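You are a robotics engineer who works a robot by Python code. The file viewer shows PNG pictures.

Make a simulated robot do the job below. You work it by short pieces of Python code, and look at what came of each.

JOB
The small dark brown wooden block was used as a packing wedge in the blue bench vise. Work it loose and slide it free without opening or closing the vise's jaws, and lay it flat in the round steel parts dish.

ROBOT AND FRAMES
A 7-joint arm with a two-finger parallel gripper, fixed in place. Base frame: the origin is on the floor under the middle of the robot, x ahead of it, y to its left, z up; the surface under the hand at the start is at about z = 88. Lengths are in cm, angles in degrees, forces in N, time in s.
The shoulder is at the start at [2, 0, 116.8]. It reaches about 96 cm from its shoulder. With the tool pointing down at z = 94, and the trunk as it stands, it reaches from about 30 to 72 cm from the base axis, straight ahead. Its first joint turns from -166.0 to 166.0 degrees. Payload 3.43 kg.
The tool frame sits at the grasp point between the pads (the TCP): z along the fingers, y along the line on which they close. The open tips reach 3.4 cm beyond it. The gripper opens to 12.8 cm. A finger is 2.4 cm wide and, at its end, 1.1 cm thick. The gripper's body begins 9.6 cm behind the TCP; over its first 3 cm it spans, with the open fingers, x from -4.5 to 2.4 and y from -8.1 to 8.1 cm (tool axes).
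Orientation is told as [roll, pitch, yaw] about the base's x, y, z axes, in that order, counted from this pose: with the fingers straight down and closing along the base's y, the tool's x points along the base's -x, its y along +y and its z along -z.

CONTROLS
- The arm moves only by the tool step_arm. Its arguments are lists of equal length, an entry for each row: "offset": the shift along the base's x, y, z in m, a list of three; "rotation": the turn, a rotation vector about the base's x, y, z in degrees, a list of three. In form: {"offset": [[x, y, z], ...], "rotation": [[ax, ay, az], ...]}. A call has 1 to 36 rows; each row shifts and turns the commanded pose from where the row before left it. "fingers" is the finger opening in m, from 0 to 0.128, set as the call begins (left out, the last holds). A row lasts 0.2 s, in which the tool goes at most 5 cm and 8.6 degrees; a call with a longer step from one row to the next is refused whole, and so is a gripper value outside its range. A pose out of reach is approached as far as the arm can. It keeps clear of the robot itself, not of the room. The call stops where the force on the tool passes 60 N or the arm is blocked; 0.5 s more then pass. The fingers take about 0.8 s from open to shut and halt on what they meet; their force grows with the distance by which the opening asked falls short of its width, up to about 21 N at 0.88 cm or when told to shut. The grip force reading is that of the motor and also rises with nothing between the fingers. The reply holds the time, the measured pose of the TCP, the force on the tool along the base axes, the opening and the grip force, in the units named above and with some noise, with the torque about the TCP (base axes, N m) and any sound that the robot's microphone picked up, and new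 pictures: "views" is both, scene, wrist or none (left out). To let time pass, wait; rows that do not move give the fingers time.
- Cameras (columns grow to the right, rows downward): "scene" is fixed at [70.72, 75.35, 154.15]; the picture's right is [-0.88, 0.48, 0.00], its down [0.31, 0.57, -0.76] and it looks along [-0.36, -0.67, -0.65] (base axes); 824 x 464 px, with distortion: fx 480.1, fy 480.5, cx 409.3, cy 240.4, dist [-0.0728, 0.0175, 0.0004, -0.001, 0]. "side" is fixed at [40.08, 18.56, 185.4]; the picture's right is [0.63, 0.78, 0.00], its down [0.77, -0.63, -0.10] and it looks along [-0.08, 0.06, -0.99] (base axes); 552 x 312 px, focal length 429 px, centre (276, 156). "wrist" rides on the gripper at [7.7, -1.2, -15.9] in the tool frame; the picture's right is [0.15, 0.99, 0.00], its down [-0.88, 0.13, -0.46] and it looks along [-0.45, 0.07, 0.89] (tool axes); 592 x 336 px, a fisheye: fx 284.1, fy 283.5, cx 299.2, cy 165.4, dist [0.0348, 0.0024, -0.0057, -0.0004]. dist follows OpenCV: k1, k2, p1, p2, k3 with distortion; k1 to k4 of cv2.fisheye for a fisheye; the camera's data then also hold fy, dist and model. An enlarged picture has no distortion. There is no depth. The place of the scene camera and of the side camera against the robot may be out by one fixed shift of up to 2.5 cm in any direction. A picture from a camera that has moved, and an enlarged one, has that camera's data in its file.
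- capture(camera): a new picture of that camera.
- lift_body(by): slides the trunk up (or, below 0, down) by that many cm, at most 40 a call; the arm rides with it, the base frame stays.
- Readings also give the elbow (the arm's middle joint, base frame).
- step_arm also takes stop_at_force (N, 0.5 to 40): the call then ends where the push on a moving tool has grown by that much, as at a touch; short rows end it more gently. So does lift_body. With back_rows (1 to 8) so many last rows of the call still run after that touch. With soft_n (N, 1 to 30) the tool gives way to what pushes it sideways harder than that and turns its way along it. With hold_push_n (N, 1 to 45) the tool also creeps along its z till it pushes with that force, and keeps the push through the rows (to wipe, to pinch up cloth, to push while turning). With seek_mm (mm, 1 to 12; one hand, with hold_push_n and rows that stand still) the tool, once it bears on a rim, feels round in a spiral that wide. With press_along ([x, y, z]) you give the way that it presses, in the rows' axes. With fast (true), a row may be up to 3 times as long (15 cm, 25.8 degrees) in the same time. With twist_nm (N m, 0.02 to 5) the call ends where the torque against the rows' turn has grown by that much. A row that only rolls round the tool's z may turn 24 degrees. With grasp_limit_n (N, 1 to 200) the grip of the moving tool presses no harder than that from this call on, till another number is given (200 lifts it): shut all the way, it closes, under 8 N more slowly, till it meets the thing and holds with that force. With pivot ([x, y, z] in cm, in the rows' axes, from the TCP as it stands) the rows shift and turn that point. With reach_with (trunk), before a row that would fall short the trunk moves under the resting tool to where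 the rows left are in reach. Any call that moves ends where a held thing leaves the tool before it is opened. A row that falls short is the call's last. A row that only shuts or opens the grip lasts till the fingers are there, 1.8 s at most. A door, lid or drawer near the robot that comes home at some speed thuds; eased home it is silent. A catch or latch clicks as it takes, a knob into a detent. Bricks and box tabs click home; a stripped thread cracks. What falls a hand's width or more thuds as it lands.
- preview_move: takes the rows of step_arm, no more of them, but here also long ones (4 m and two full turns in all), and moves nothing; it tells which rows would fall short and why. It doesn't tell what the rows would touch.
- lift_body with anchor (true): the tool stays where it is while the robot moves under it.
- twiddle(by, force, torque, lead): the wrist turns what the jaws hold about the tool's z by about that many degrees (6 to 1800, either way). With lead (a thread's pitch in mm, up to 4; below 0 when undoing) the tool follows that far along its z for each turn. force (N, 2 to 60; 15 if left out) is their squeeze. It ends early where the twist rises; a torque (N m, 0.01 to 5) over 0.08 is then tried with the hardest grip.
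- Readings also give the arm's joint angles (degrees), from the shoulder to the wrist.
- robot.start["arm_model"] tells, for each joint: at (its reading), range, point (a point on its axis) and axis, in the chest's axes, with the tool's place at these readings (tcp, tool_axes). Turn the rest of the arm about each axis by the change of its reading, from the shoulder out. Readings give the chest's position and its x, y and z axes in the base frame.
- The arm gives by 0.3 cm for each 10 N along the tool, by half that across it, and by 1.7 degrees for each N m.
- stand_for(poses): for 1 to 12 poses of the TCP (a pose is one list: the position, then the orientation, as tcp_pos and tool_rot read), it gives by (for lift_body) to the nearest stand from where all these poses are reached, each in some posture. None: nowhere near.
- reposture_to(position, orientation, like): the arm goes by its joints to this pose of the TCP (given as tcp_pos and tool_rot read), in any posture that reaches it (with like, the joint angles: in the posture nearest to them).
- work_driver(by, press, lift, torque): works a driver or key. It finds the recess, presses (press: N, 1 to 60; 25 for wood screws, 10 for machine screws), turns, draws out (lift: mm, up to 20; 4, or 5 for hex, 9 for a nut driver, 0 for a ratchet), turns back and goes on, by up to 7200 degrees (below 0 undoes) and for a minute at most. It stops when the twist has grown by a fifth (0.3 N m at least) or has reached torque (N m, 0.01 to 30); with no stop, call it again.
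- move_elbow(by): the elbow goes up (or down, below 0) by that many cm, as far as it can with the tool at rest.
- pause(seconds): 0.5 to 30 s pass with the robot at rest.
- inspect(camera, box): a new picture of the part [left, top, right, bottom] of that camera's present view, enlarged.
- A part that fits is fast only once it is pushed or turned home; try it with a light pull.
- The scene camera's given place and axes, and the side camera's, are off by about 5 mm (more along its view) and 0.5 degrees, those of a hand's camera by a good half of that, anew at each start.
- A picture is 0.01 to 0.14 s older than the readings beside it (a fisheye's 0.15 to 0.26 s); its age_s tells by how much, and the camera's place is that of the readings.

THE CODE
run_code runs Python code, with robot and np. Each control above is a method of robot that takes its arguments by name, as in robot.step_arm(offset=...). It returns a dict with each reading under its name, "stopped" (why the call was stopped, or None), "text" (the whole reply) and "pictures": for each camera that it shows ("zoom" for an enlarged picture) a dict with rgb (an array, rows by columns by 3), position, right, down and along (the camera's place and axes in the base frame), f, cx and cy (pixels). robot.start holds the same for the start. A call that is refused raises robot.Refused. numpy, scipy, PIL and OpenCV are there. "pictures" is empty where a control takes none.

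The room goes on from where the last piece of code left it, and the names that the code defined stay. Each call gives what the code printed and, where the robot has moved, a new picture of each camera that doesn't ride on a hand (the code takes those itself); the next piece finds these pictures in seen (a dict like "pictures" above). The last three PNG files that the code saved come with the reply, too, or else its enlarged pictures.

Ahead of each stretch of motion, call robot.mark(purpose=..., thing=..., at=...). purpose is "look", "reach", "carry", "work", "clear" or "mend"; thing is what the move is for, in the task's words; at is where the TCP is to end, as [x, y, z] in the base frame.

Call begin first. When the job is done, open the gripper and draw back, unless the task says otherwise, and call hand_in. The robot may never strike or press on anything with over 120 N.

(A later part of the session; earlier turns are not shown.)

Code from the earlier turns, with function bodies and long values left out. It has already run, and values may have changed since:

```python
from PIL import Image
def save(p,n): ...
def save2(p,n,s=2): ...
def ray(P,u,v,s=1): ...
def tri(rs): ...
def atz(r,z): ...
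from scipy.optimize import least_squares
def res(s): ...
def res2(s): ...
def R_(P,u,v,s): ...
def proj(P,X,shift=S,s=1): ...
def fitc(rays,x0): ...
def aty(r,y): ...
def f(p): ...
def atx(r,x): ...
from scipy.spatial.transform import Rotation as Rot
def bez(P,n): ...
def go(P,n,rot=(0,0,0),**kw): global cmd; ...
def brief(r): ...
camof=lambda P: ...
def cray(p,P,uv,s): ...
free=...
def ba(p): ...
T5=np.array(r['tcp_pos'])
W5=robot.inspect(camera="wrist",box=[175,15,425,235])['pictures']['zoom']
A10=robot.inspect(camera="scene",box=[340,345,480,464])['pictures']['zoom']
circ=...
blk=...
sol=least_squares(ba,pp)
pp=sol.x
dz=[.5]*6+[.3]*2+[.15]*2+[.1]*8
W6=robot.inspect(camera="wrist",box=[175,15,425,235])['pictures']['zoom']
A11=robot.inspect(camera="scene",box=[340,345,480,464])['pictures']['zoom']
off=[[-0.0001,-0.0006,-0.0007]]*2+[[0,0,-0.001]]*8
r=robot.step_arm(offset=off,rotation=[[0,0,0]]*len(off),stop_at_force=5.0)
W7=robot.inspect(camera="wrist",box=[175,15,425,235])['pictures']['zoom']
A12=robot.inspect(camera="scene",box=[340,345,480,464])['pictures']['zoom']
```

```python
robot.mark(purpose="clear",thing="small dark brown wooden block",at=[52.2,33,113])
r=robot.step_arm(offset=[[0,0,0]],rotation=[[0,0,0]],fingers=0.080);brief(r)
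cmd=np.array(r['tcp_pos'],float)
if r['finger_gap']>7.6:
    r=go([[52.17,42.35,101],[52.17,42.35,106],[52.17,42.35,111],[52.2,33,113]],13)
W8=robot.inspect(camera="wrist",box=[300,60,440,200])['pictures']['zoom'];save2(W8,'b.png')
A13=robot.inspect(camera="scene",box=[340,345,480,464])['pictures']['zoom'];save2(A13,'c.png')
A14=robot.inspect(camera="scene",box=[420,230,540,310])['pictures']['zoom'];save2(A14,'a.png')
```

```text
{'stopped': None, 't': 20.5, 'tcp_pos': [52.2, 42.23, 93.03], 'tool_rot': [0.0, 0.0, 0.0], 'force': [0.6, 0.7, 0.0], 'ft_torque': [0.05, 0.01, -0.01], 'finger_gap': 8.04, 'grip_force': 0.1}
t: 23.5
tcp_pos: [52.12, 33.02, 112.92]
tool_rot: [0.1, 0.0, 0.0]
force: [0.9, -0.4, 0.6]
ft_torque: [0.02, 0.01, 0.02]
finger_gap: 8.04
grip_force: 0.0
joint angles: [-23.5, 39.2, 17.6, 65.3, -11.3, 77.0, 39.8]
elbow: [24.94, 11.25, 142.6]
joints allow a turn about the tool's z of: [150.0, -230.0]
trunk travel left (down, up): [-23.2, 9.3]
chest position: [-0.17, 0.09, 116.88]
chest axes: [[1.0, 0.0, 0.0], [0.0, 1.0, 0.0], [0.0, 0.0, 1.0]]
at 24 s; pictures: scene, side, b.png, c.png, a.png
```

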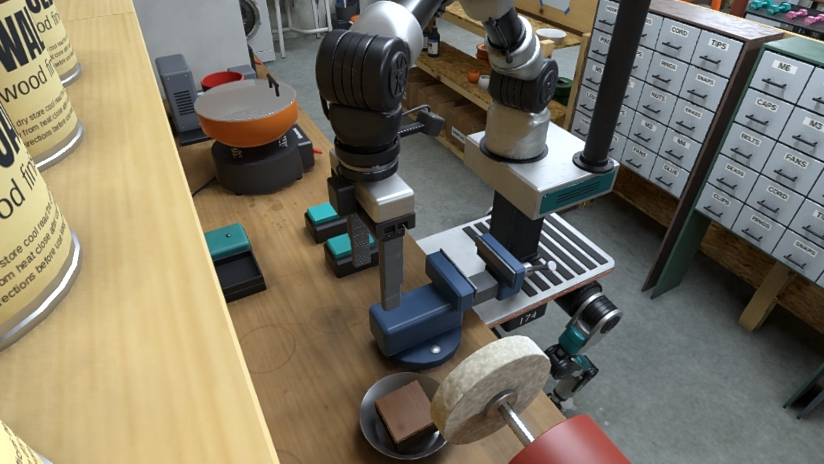

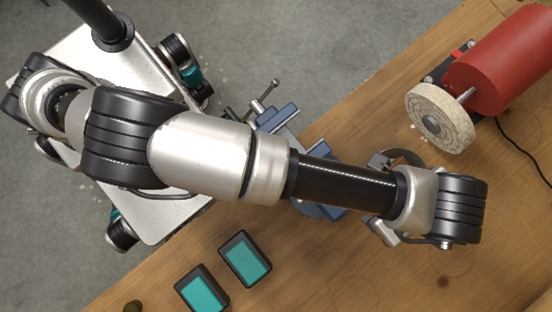

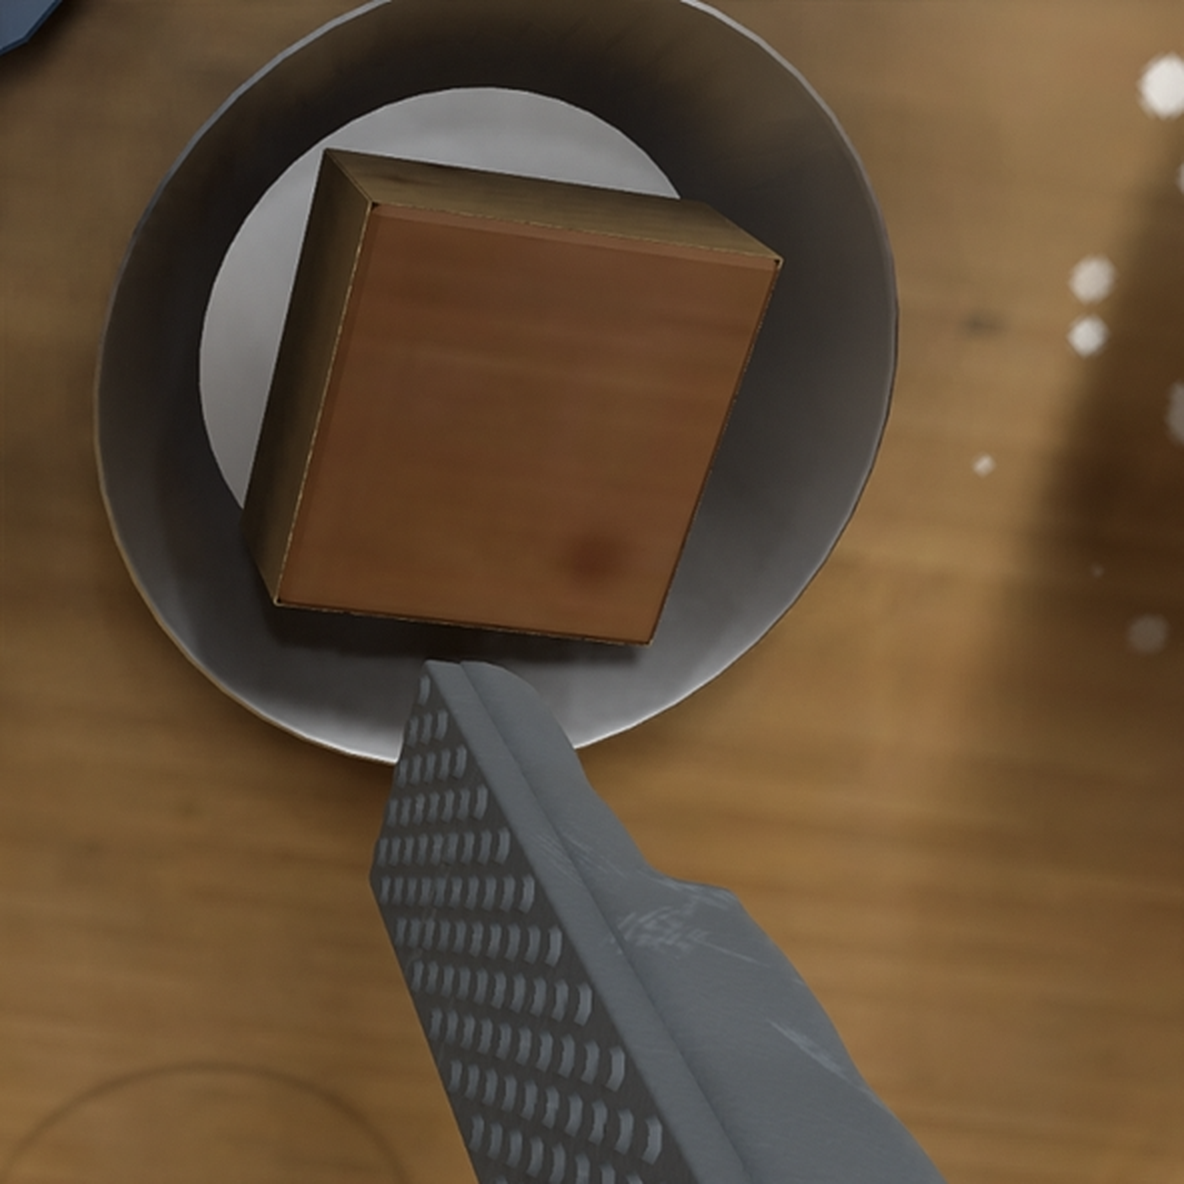

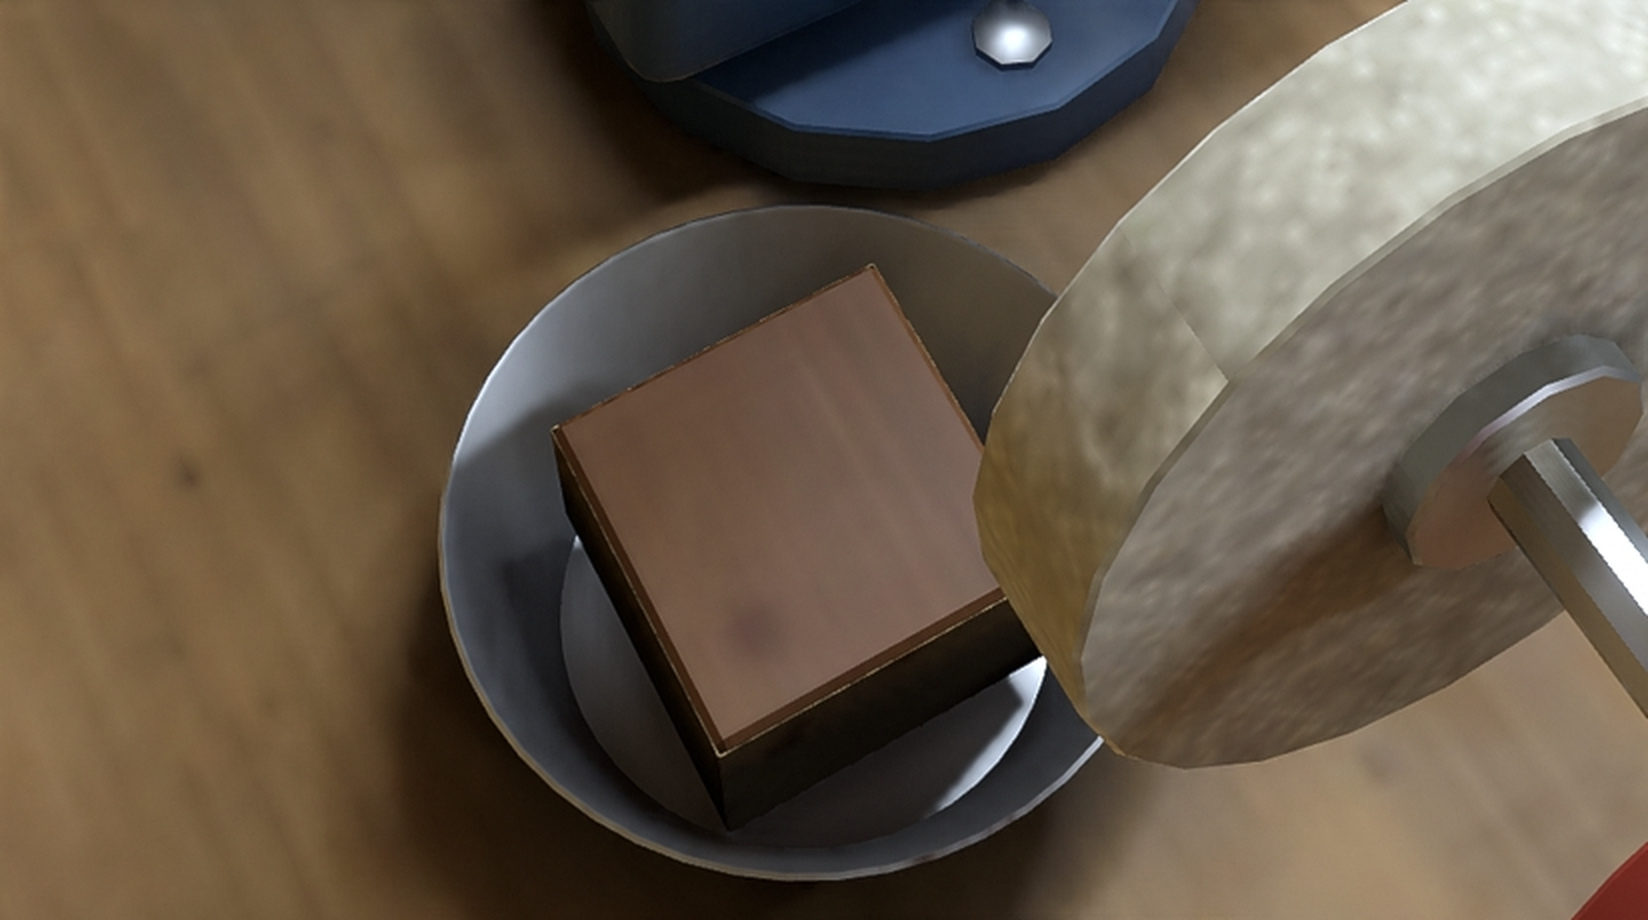

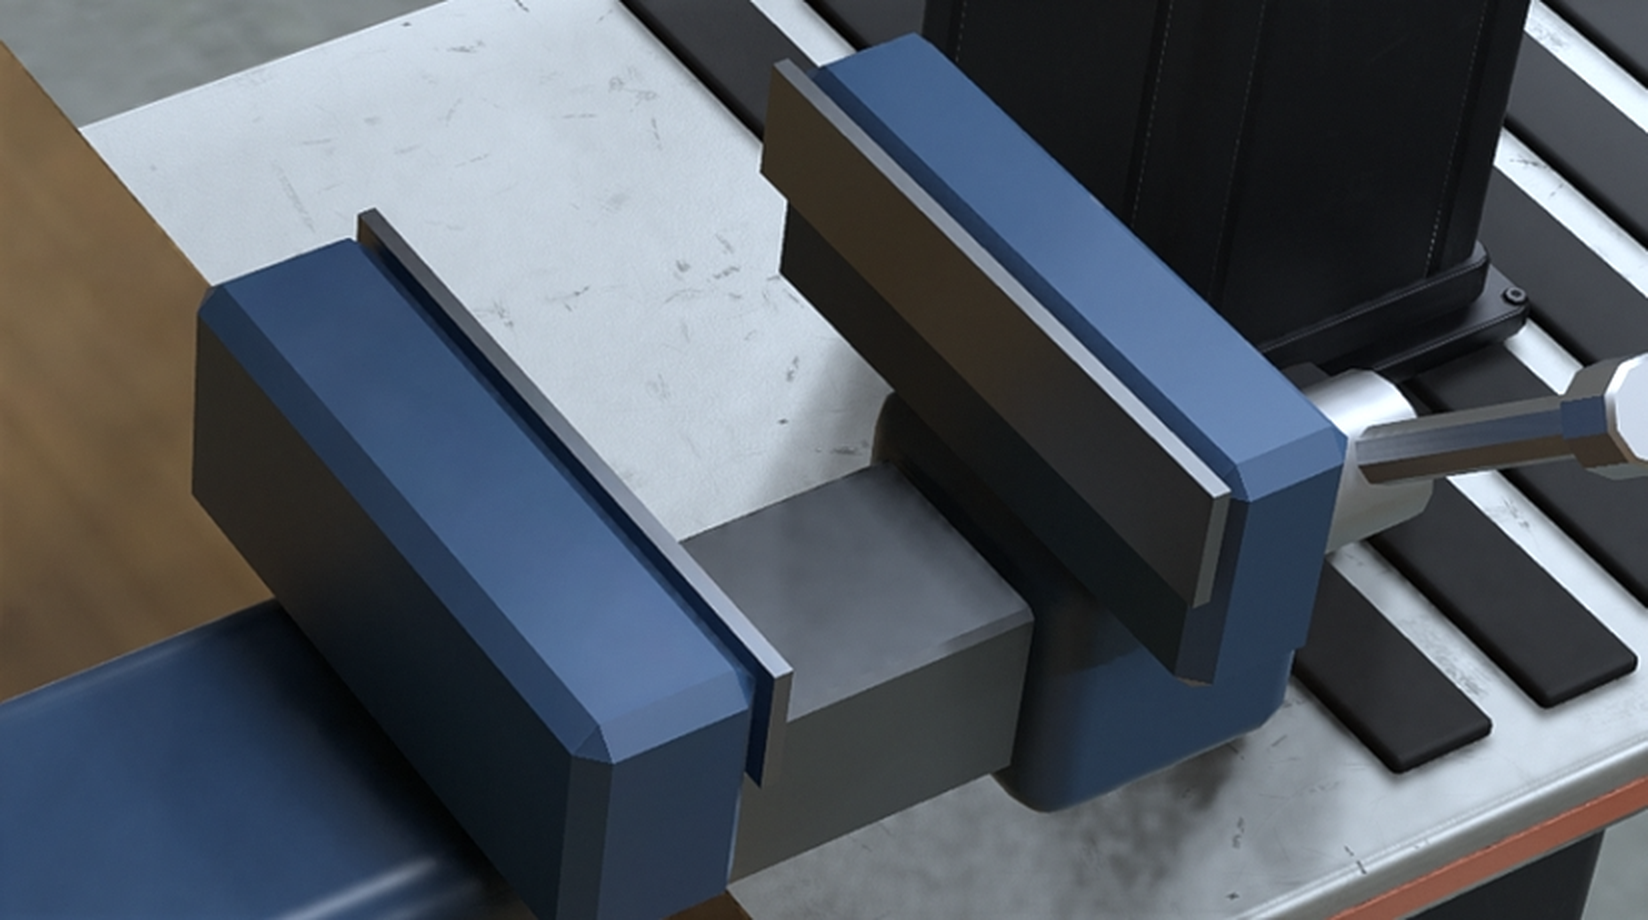

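```python
def fitblock(obs):
    def f(q):
        Rm=Rot.from_rotvec(np.radians(q[3:]));out=[]
        for P,uv,(sx,sy,t) in obs:
            X=q[:3]+Rm.apply([sx*3.495,sy*3.49,(t-.5)*3.61]);o,d=cray(pp,P,uv,2);out+=list(np.cross(X-o,d))
        return out
    s=least_squares(f,[52.2,42.3,91,0,0,0]);print('centre',s.x[:3],'rot',s.x[3:],'tilt',np.hypot(*s.x[3:5]),'res',np.abs(s.fun).max())
    Rm=Rot.from_rotvec(np.radians(s.x[3:]))
    for sx in(-1,1):
        for sy in(-1,1):
            X=s.x[:3]+Rm.apply([sx*3.47,sy*3.47,-2.0]);print(sx,sy,X,np.linalg.norm(X[:2]-pp[27:29]).round(2))
    return s.x
q8=fitblock([(W8,(371,203),(-1,-1,1)),(W8,(782,260),(-1,1,1)),(W8,(275,604),(1,-1,1)),(W8,(652,645),(1,1,1)),(W8,(326,149),(-1,-1,0)),(W8,(706,202),(-1,1,0)),(W8,(241,530),(1,-1,0)),
(A13,(552,430),(1,-1,1)),(A13,(720,756),(1,1,1)),(A13,(873,264),(-1,-1,1)),(A13,(729,830),(1,1,0)),(A13,(566,512),(1,-1,0))])
print(fitc([cray(pp,W8,p,2) for p in [(485,87),(199,365),(243,508),(680,198),(270,182)]]+[cray(pp,A13,p,2) for p in [(577,537),(559,630),(810,847),(1047,660),(940,812)]],[52,42,88,4.8]))
print(fitc([cray(pp,W8,p,2) for p in [(94,420),(899,320),(390,0),(697,0),(395,765),(577,749)]]+[cray(pp,A13,p,2) for p in [(812,204),(438,545),(810,881),(1102,742),(1055,293)]],[52,42,91,7]))
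```

```text
centre [52.31 42.36 90.87] rot [-4.34  4.44 -0.17] tilt 6.206926405298645 res 0.09058465247196335
-1 -1 [48.69 38.77 89.41] 5.0
-1 1 [48.69 45.69 88.89] 4.85
1 -1 [55.61 38.72 88.88] 4.97
1 1 [55.61 45.64 88.35] 4.76
(array([52.17, 42.22, 88.14,  4.84]), np.float64(0.09970169498371462))
(array([52.17, 42.23, 91.4 ,  6.98]), np.float64(0.10844659866866735))
at 24 s; pictures: none, as the robot has not moved
```

```python
from scipy.ndimage import map_coordinates, gaussian_filter
def cproj(P,X):
    k=camof(P);i={'sc':3,'si':9,'wr':15}[k]
    o=P['position']+pp[i:i+3]+(pp[0:3] if k!='wr' else 0)
    q=Rot.from_rotvec(np.radians(pp[i+3:i+6])).inv().apply(X.reshape(-1,3)-o)
    z=q@P['along'];return (P['cx']+P['f']*(q@P['right'])/z).reshape(X.shape[:-1]),(P['cy']+P['f']*(q@P['down'])/z).reshape(X.shape[:-1])
def polar(P,c,z,r0,r1,a0,a1):
    an=np.arange(a0,a1,.25);rr=np.linspace(r0,r1,200)
    X=np.stack([c[0]+rr[:,None]*np.cos(np.radians(an)),c[1]+rr[:,None]*np.sin(np.radians(an)),z+0*rr[:,None]*an],-1)
    u,v=cproj(P,X);return an,rr,np.stack([map_coordinates(P['rgb'][...,k].astype(float),[v,u],order=3) for k in range(3)],-1)
ims=[]
for P in (W6,W7):
    an,rr,im=polar(P,pp[27:29],91.44,6.6,7.3,90,270);ims.append(im)
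    g=gaussian_filter(im[...,0]-im[...,2]+0*im[...,1],(3,1));e=rr[np.argmax(np.diff(g,axis=0),axis=0)]
    e=e-gaussian_filter(e,24);e=np.clip(e,-.03,.03)
    sp=[(N,np.mean(e*np.exp(1j*N*np.radians(an)))) for N in range(16,66,2)]
    sp.sort(key=lambda t:-abs(t[1]));print([(N,round(abs(c_),4),round(np.degrees(np.angle(c_))/N,2)) for N,c_ in sp[:3]])
an,rr,im=polar(W7,pp[27:29],88.11,4.5,5.2,90,270);ims.append(im)
Image.fromarray(np.clip(np.vstack(ims)*1.5,0,255).astype(np.uint8)).resize((1440,600)).save('a.png')
q7=fitblock([(W7,(358,516),(-1,-1,1)),(W7,(859,586),(-1,1,1)),(W7,(333,939),(1,-1,1)),(W7,(755,989),(1,1,1)),(W7,(397,462),(-1,-1,0)),(W7,(813,522),(-1,1,0)),(A12,(561,414),(1,-1,1)),(A12,(730,721),(1,1,1)),(A12,(731,820),(1,1,0)),(A12,(567,515),(1,-1,0))])
W9=robot.inspect(camera="wrist",box=[300,60,440,200])['pictures']['zoom'];print(np.abs(W9['rgb'].astype(float)-W8['rgb']).mean())
```

```text
[(48, np.float64(0.0029), np.float64(-1.4)), (64, np.float64(0.0008), np.float64(0.15)), (58, np.float64(0.0007), np.float64(-1.57))]
[(48, np.float64(0.0029), np.float64(-1.28)), (38, np.float64(0.0009), np.float64(3.69)), (46, np.float64(0.0008), np.float64(0.45))]
centre [52.21 42.24 90.89] rot [ 0.24 -0.08 -0.04] tilt 0.25184126500445514 res 0.03808062213149199
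-1 -1 [48.74 38.79 88.88] 4.95
-1 1 [48.75 45.73 88.9 ] 4.84
1 -1 [55.68 38.78 88.89] 4.97
1 1 [55.69 45.72 88.91] 4.87
3.8635409057706354
at 24 s; pictures: a.png
```

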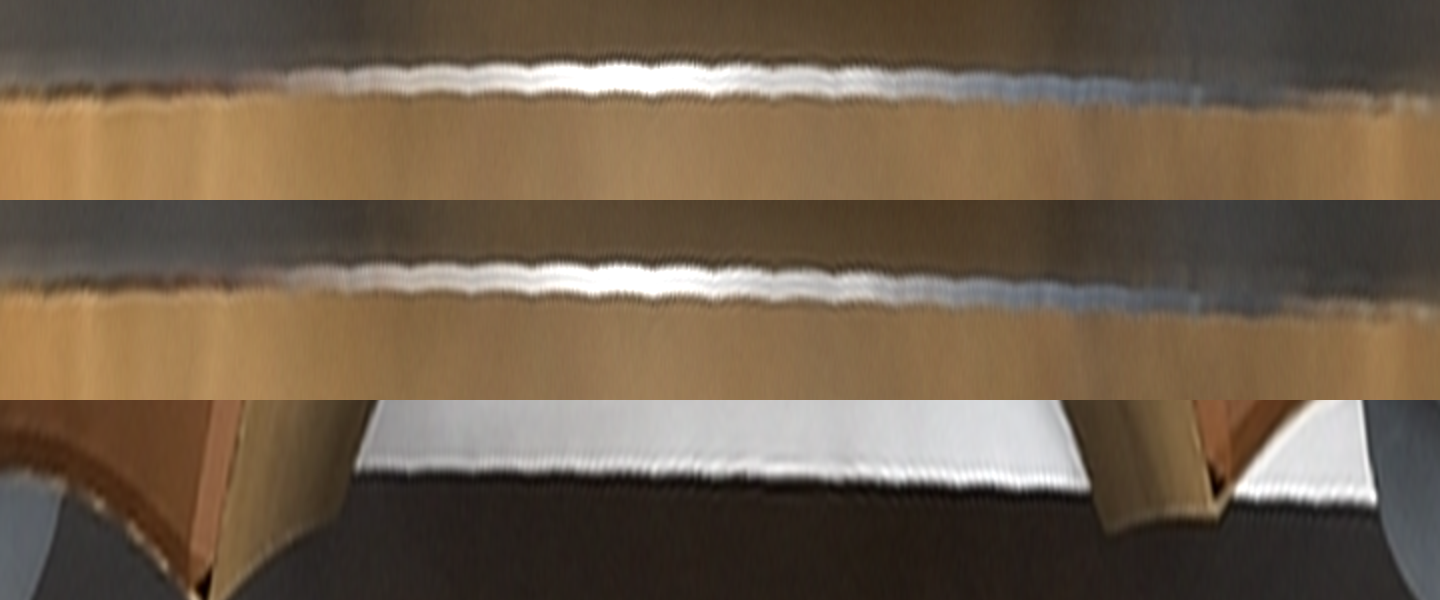

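```python
robot.mark(purpose="mend",thing="small dark brown wooden block",at=[52.2,42.27,93.2])
print(cmd)
r=go([[52.25,42.3,109],[52.25,42.35,103],[52.25,42.35,97.8]],11)
if not r['stopped'] and abs(r['tcp_pos'][1]-42.38)<0.2:
    r=robot.step_arm(offset=[[0,0,-.005]]*5+[[0,-.0002,-.005]]*4,rotation=[[0,0,0]]*9,stop_at_force=4);brief(r)
    cmd=cmd+[0,-.08,-4.5]
    if not r['stopped']:
        r=robot.step_arm(offset=[[0,0,0]],rotation=[[0,0,0]],fingers=0.0,grasp_limit_n=7.5);print(r['text'])
W10=robot.inspect(camera="wrist",box=[175,15,425,235])['pictures']['zoom'];save2(W10,'b.png')
A15=robot.inspect(camera="scene",box=[340,345,480,464])['pictures']['zoom'];save2(A15,'c.png')
```

```text
[ 52.2  33.  113. ]
t: 26.2
tcp_pos: [52.19, 42.37, 97.68]
tool_rot: [0.0, 0.0, 0.0]
force: [-0.3, 0.7, 0.2]
ft_torque: [0.04, 0.01, -0.02]
finger_gap: 8.04
grip_force: 0.1
joint angles: [-32.2, 57.9, 16.9, 56.5, -15.5, 67.5, 47.5]
elbow: [28.92, 18.08, 132.99]
joints allow a turn about the tool's z of: [140.0, -240.0]
trunk travel left (down, up): [-23.2, 9.3]
chest position: [-0.17, 0.09, 116.93]
chest axes: [[1.0, 0.0, 0.0], [0.0, 1.0, 0.0], [0.0, 0.0, 1.0]]
{'stopped': None, 't': 28.5, 'tcp_pos': [52.33, 42.13, 93.31], 'tool_rot': [0.0, 0.0, 0.0], 'force': [0.1, 0.3, 0.5], 'ft_torque': [0.01, 0.0, -0.01], 'finger_gap': 8.04, 'grip_force': 0.1}
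t: 30.0
tcp_pos: [52.31, 42.14, 93.29]
tool_rot: [0.0, 0.0, 0.0]
force: [-1.3, 0.7, 0.3]
mean force: [-0.18, 0.04, 0.18]
ft_torque: [-0.03, 0.01, 0.02]
finger_gap: 6.99
grip_force: 6.4
joint angles: [-32.4, 61.0, 16.1, 57.9, -15.8, 62.9, 47.7]
elbow: [29.34, 18.2, 131.29]
joints allow a turn about the tool's z of: [150.0, -240.0]
trunk travel left (down, up): [-23.2, 9.3]
chest position: [-0.17, 0.09, 116.93]
chest axes: [[1.0, 0.0, 0.0], [0.0, 1.0, 0.0], [0.0, 0.0, 1.0]]
at 30 s; pictures: scene, side, b.png, c.png
```

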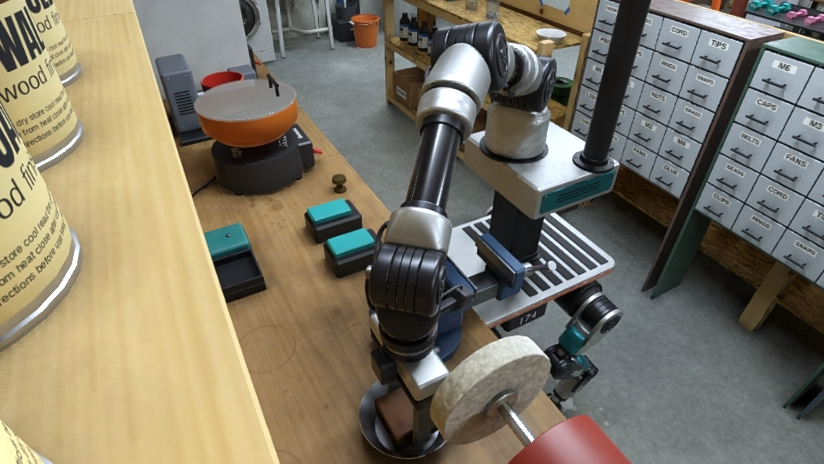

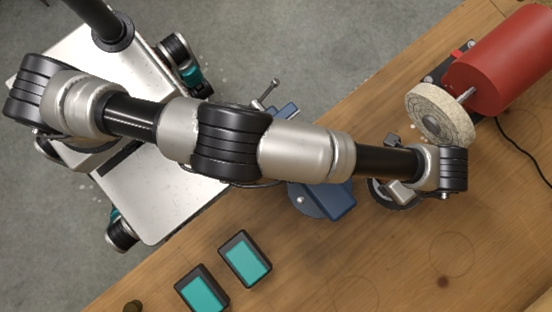

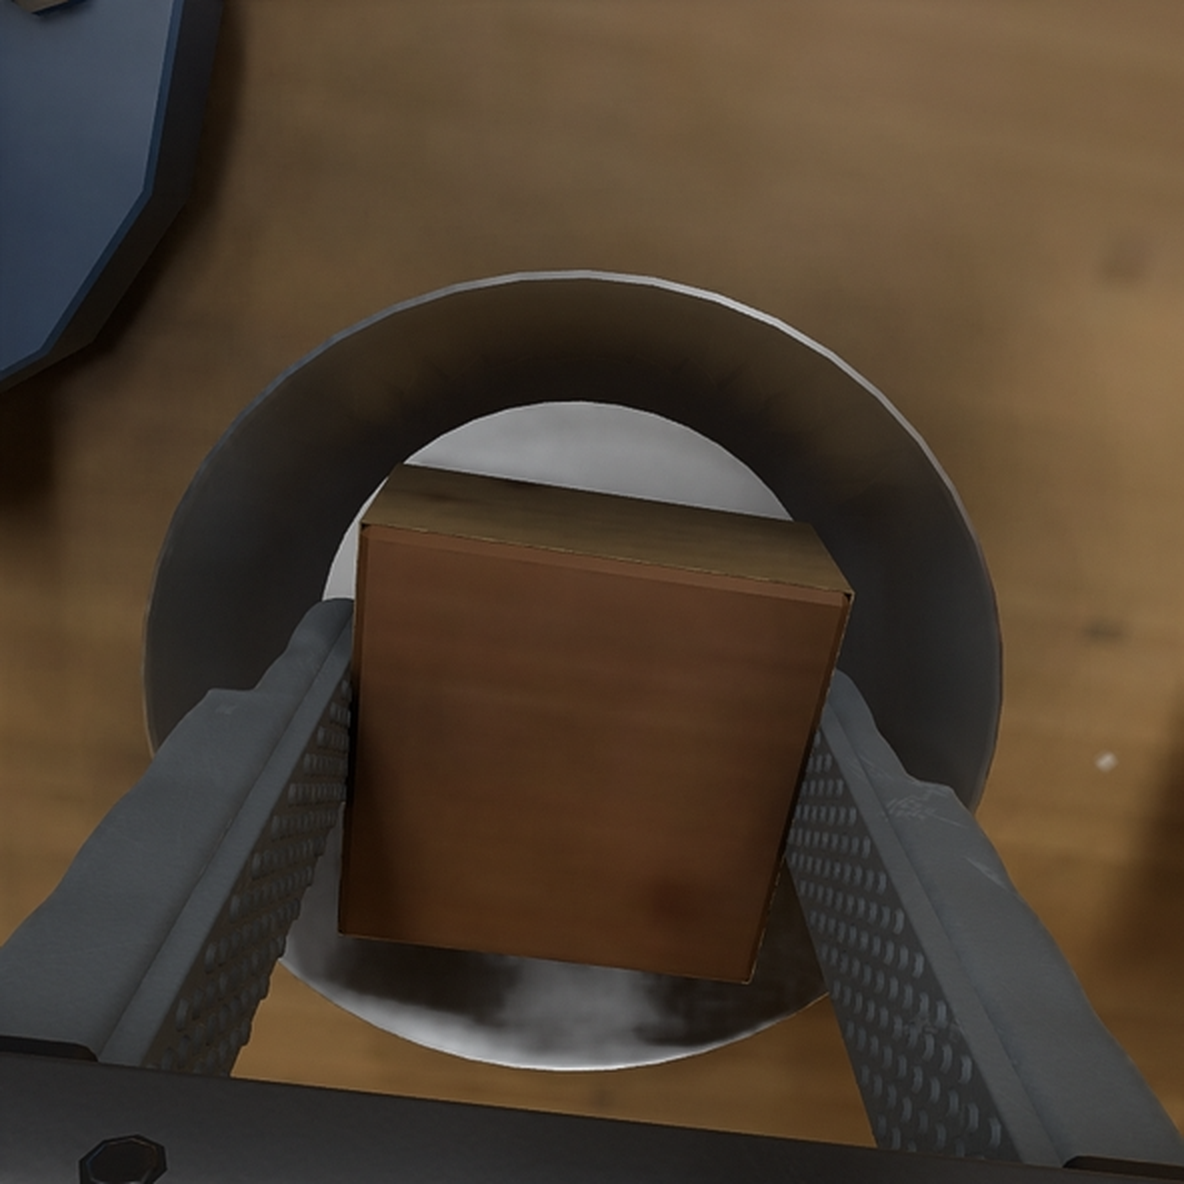

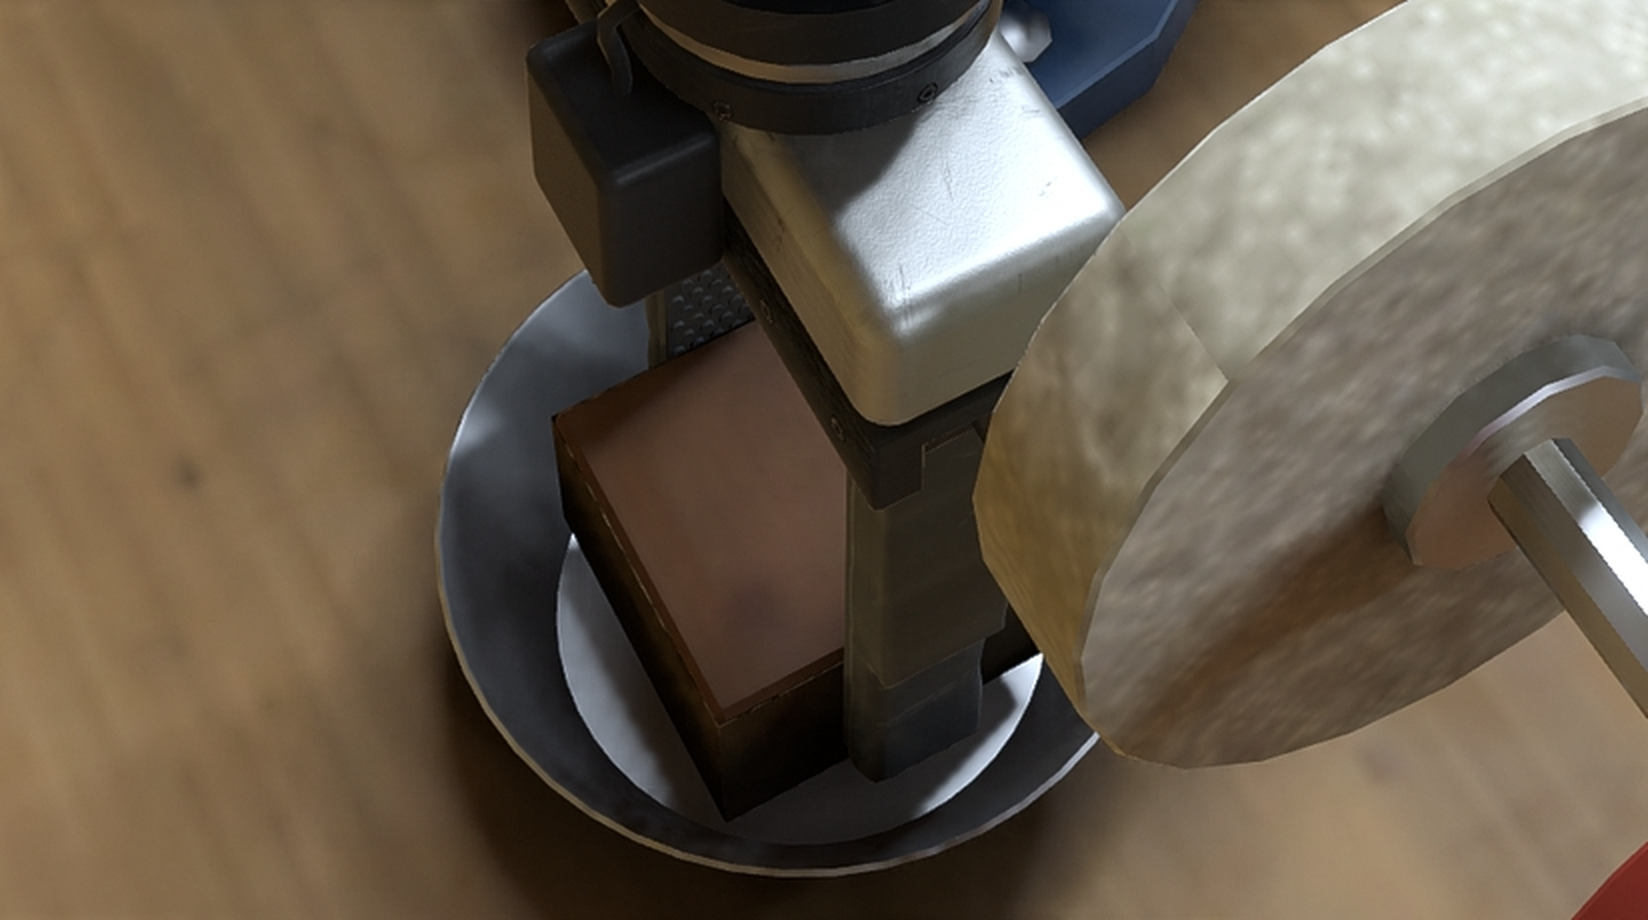

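```python
q10=fitblock([(W10,(360,522),(-1,-1,1)),(W10,(853,592),(-1,1,1)),(W10,(337,934),(1,-1,1)),(W10,(751,984),(1,1,1)),(W10,(399,463),(-1,-1,0)),(W10,(809,523),(-1,1,0)),(A15,(553,418),(1,-1,1)),(A15,(721,724),(1,1,1)),(A15,(727,821),(1,1,0)),(A15,(564,516),(1,-1,0))])
def rimfit(P):
    an,rr,im=polar(P,[52.22,42.22],91.44,6.6,7.4,0,360)
    g=gaussian_filter((im[...,0]-im[...,2])/(im.sum(-1)+30),(3,2));e=rr[np.argmax(np.diff(g,axis=0),axis=0)]
    m=((an>85)&(an<275))|(an<30)|(an>330)
    s=least_squares(lambda p:(p[2]+p[0]*np.cos(np.radians(an))+p[1]*np.sin(np.radians(an))-e)[m],[0,0,7],loss='cauchy',f_scale=.03)
    return s.x+[52.22,42.22,0]
print(rimfit(W7),rimfit(W10))
```

```text
centre [52.28 42.21 90.86] rot [ 0.12  0.99 -0.14] tilt 0.9974095335720811 res 0.06800237863725211
-1 -1 [48.77 38.76 88.91] 4.95
-1 1 [48.79 45.7  88.93] 4.79
1 -1 [55.71 38.74 88.79] 5.02
1 1 [55.73 45.68 88.81] 4.86
[52.24 42.28  6.98] [52.2  42.16  6.97]
at 30 s; pictures: none, as the robot has not moved
```

```python
off=[[0,0,.003],[0,0,.003],[0,0,.001],[0,0,0],[0,0,-.001]]+[[0,0,-.0015]]*4+[[0,0,-.001]]*10
ro=[[0,-.5,0],[0,-.5,0],[0,0,-3],[0,0,-4],[0,0,-3]]+[[0,0,0]]*14
r=robot.step_arm(offset=off[:5],rotation=ro[:5],pivot=[0,0,-4.45]);brief(r)
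r=robot.step_arm(offset=off[5:],rotation=ro[5:],stop_at_force=4.0);print(r['text'])
W11=robot.inspect(camera="wrist",box=[175,15,425,235])['pictures']['zoom'];save2(W11,'b.png')
A16=robot.inspect(camera="scene",box=[340,345,480,464])['pictures']['zoom'];save2(A16,'c.png')
```

```text
{'stopped': None, 't': 31.5, 'tcp_pos': [52.17, 42.14, 93.92], 'tool_rot': [-0.1, -1.1, -10.0], 'force': [0.8, 0.0, -1.2], 'ft_torque': [0.01, 0.01, 0.0], 'finger_gap': 6.99, 'grip_force': 6.3}
t: 33.6
tcp_pos: [52.13, 42.13, 93.16]
tool_rot: [0.0, -1.1, -9.8]
force: [0.1, -0.4, -0.3]
ft_torque: [0.03, -0.03, -0.03]
finger_gap: 6.99
grip_force: 6.2
joint angles: [-33.9, 60.1, 13.4, 59.4, -14.2, 61.3, 57.4]
elbow: [28.72, 19.09, 132.16]
joints allow a turn about the tool's z of: [140.0, -250.0]
trunk travel left (down, up): [-23.2, 9.2]
chest position: [-0.17, 0.09, 116.93]
chest axes: [[1.0, 0.0, 0.0], [0.0, 1.0, 0.0], [0.0, 0.0, 1.0]]
stopped in row 8: the force on the tool changed by as much as was asked; the commanded pose now lies on the row's line, as far along as the tool got
at 34 s; pictures: scene, side, b.png, c.png
```

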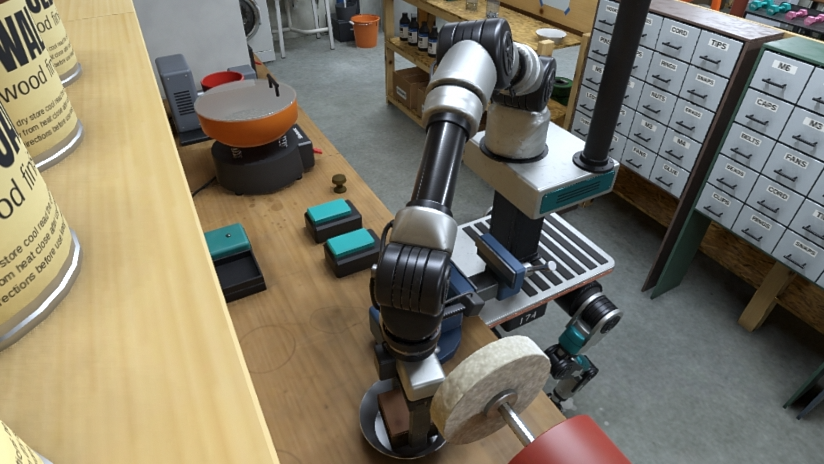

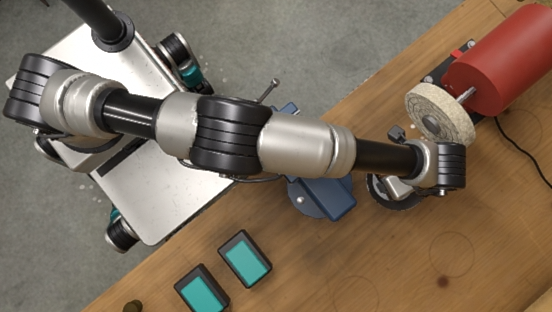

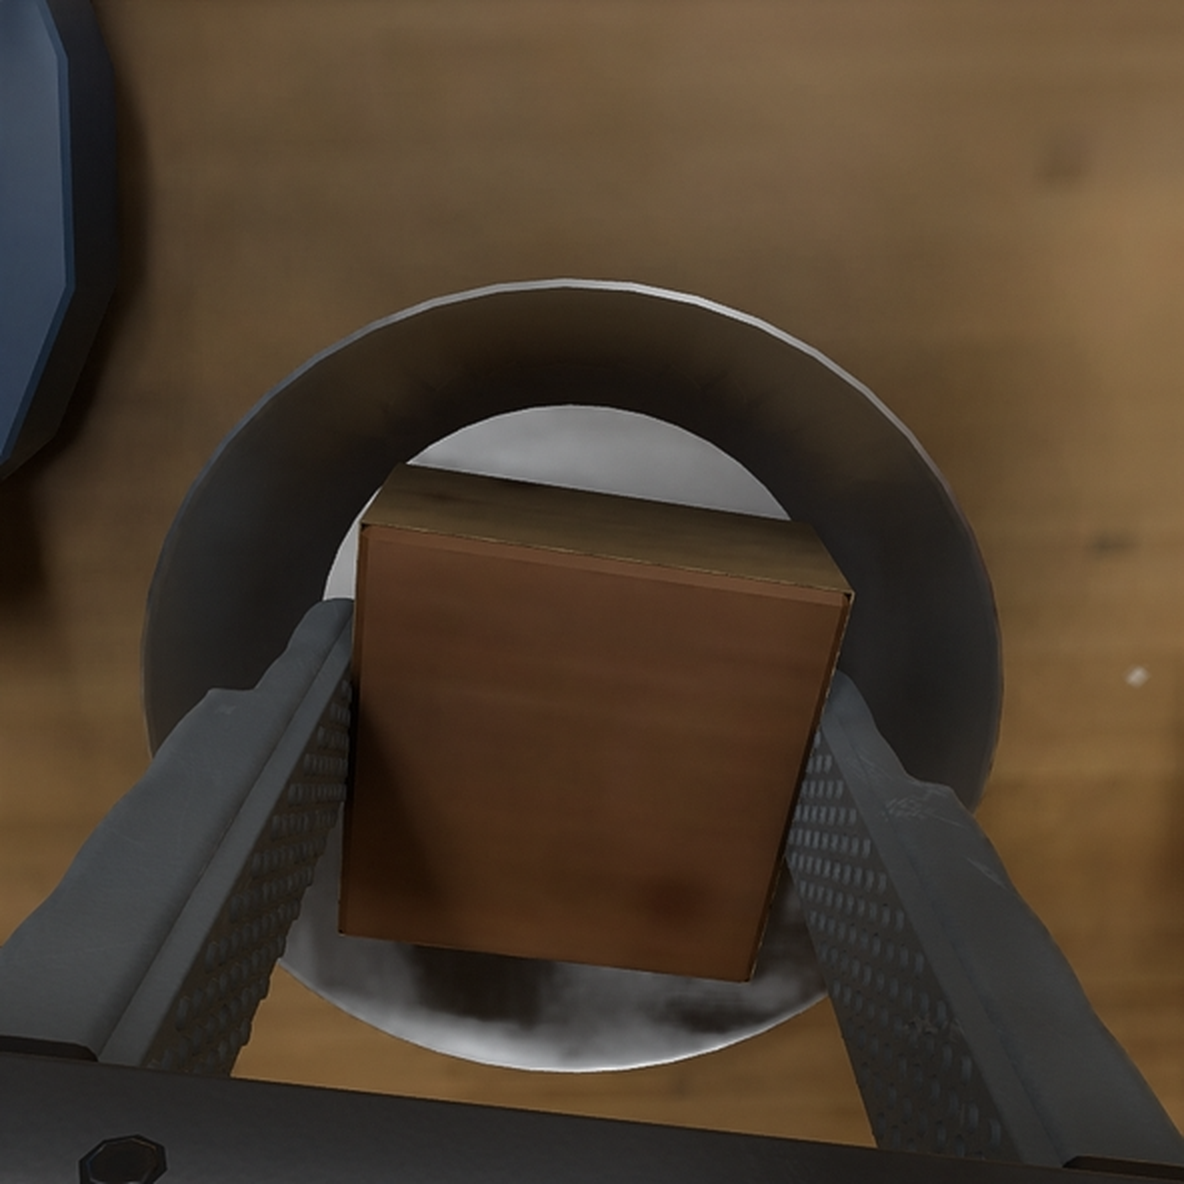

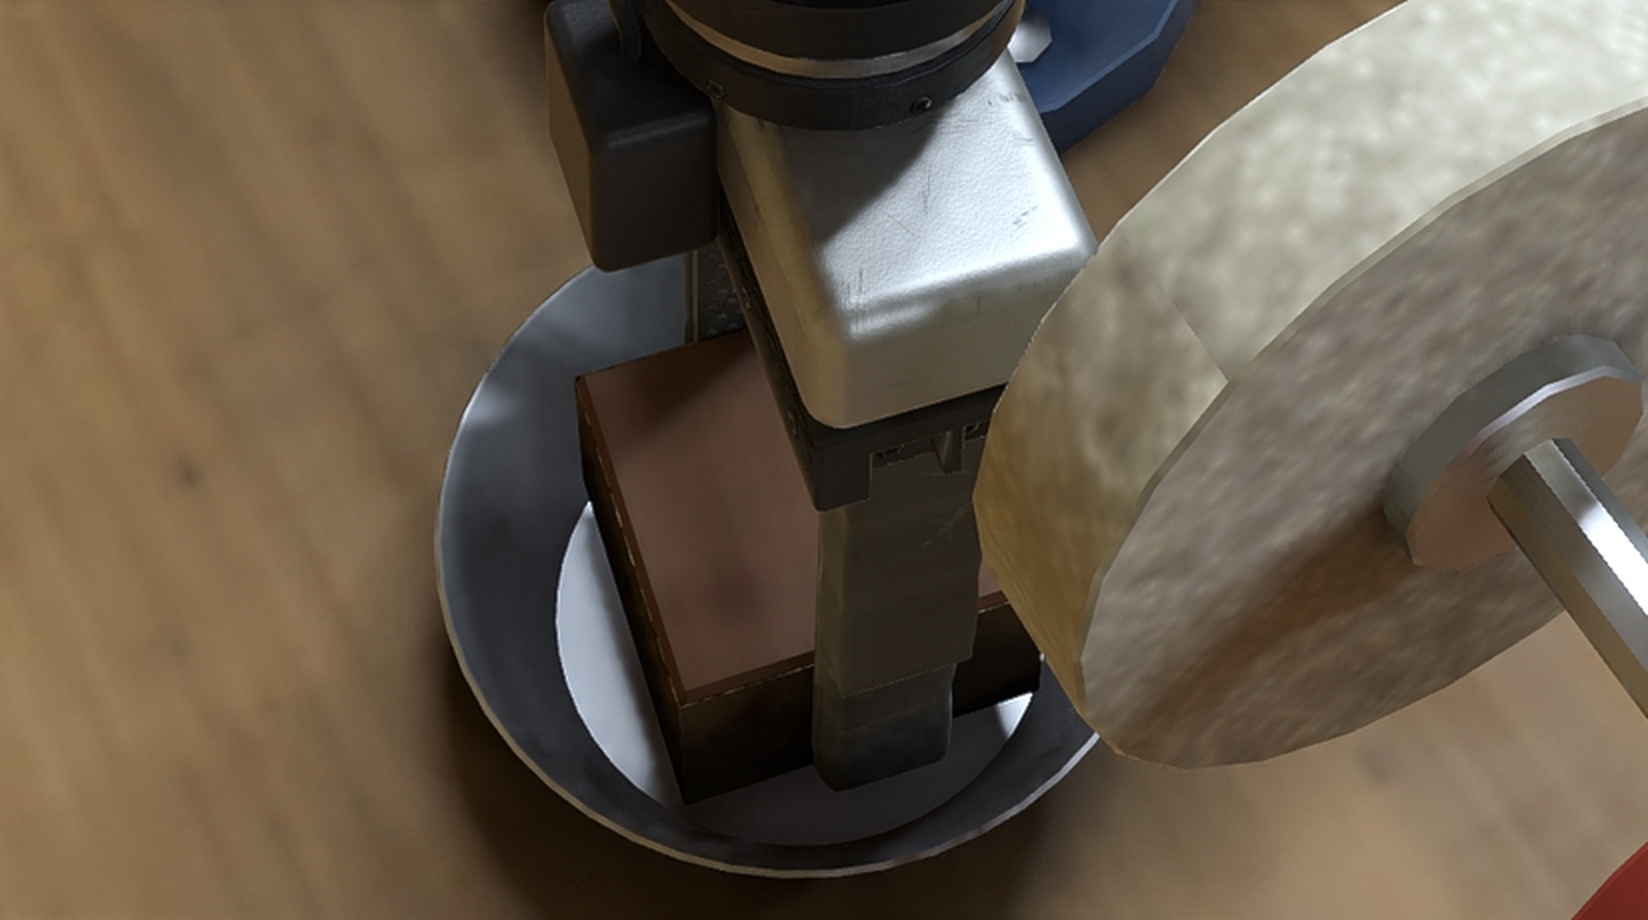

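```python
robot.mark(purpose="clear",thing="small dark brown wooden block",at=[52.2,33,113])
r=robot.step_arm(offset=[[0,0,0]],rotation=[[0,0,0]],fingers=0.080);brief(r)
W12=robot.inspect(camera="wrist",box=[175,15,425,235])['pictures']['zoom'];save2(W12,'b.png')
A17=robot.inspect(camera="scene",box=[340,345,480,464])['pictures']['zoom'];save2(A17,'c.png')
```

```text
{'stopped': None, 't': 34.0, 'tcp_pos': [52.14, 42.13, 93.16], 'tool_rot': [0.0, -1.1, -9.8], 'force': [0.2, 0.1, 0.0], 'ft_torque': [0.01, 0.01, -0.01], 'finger_gap': 7.97, 'grip_force': 0.0}
at 34 s; pictures: scene, side, b.png, c.png
```

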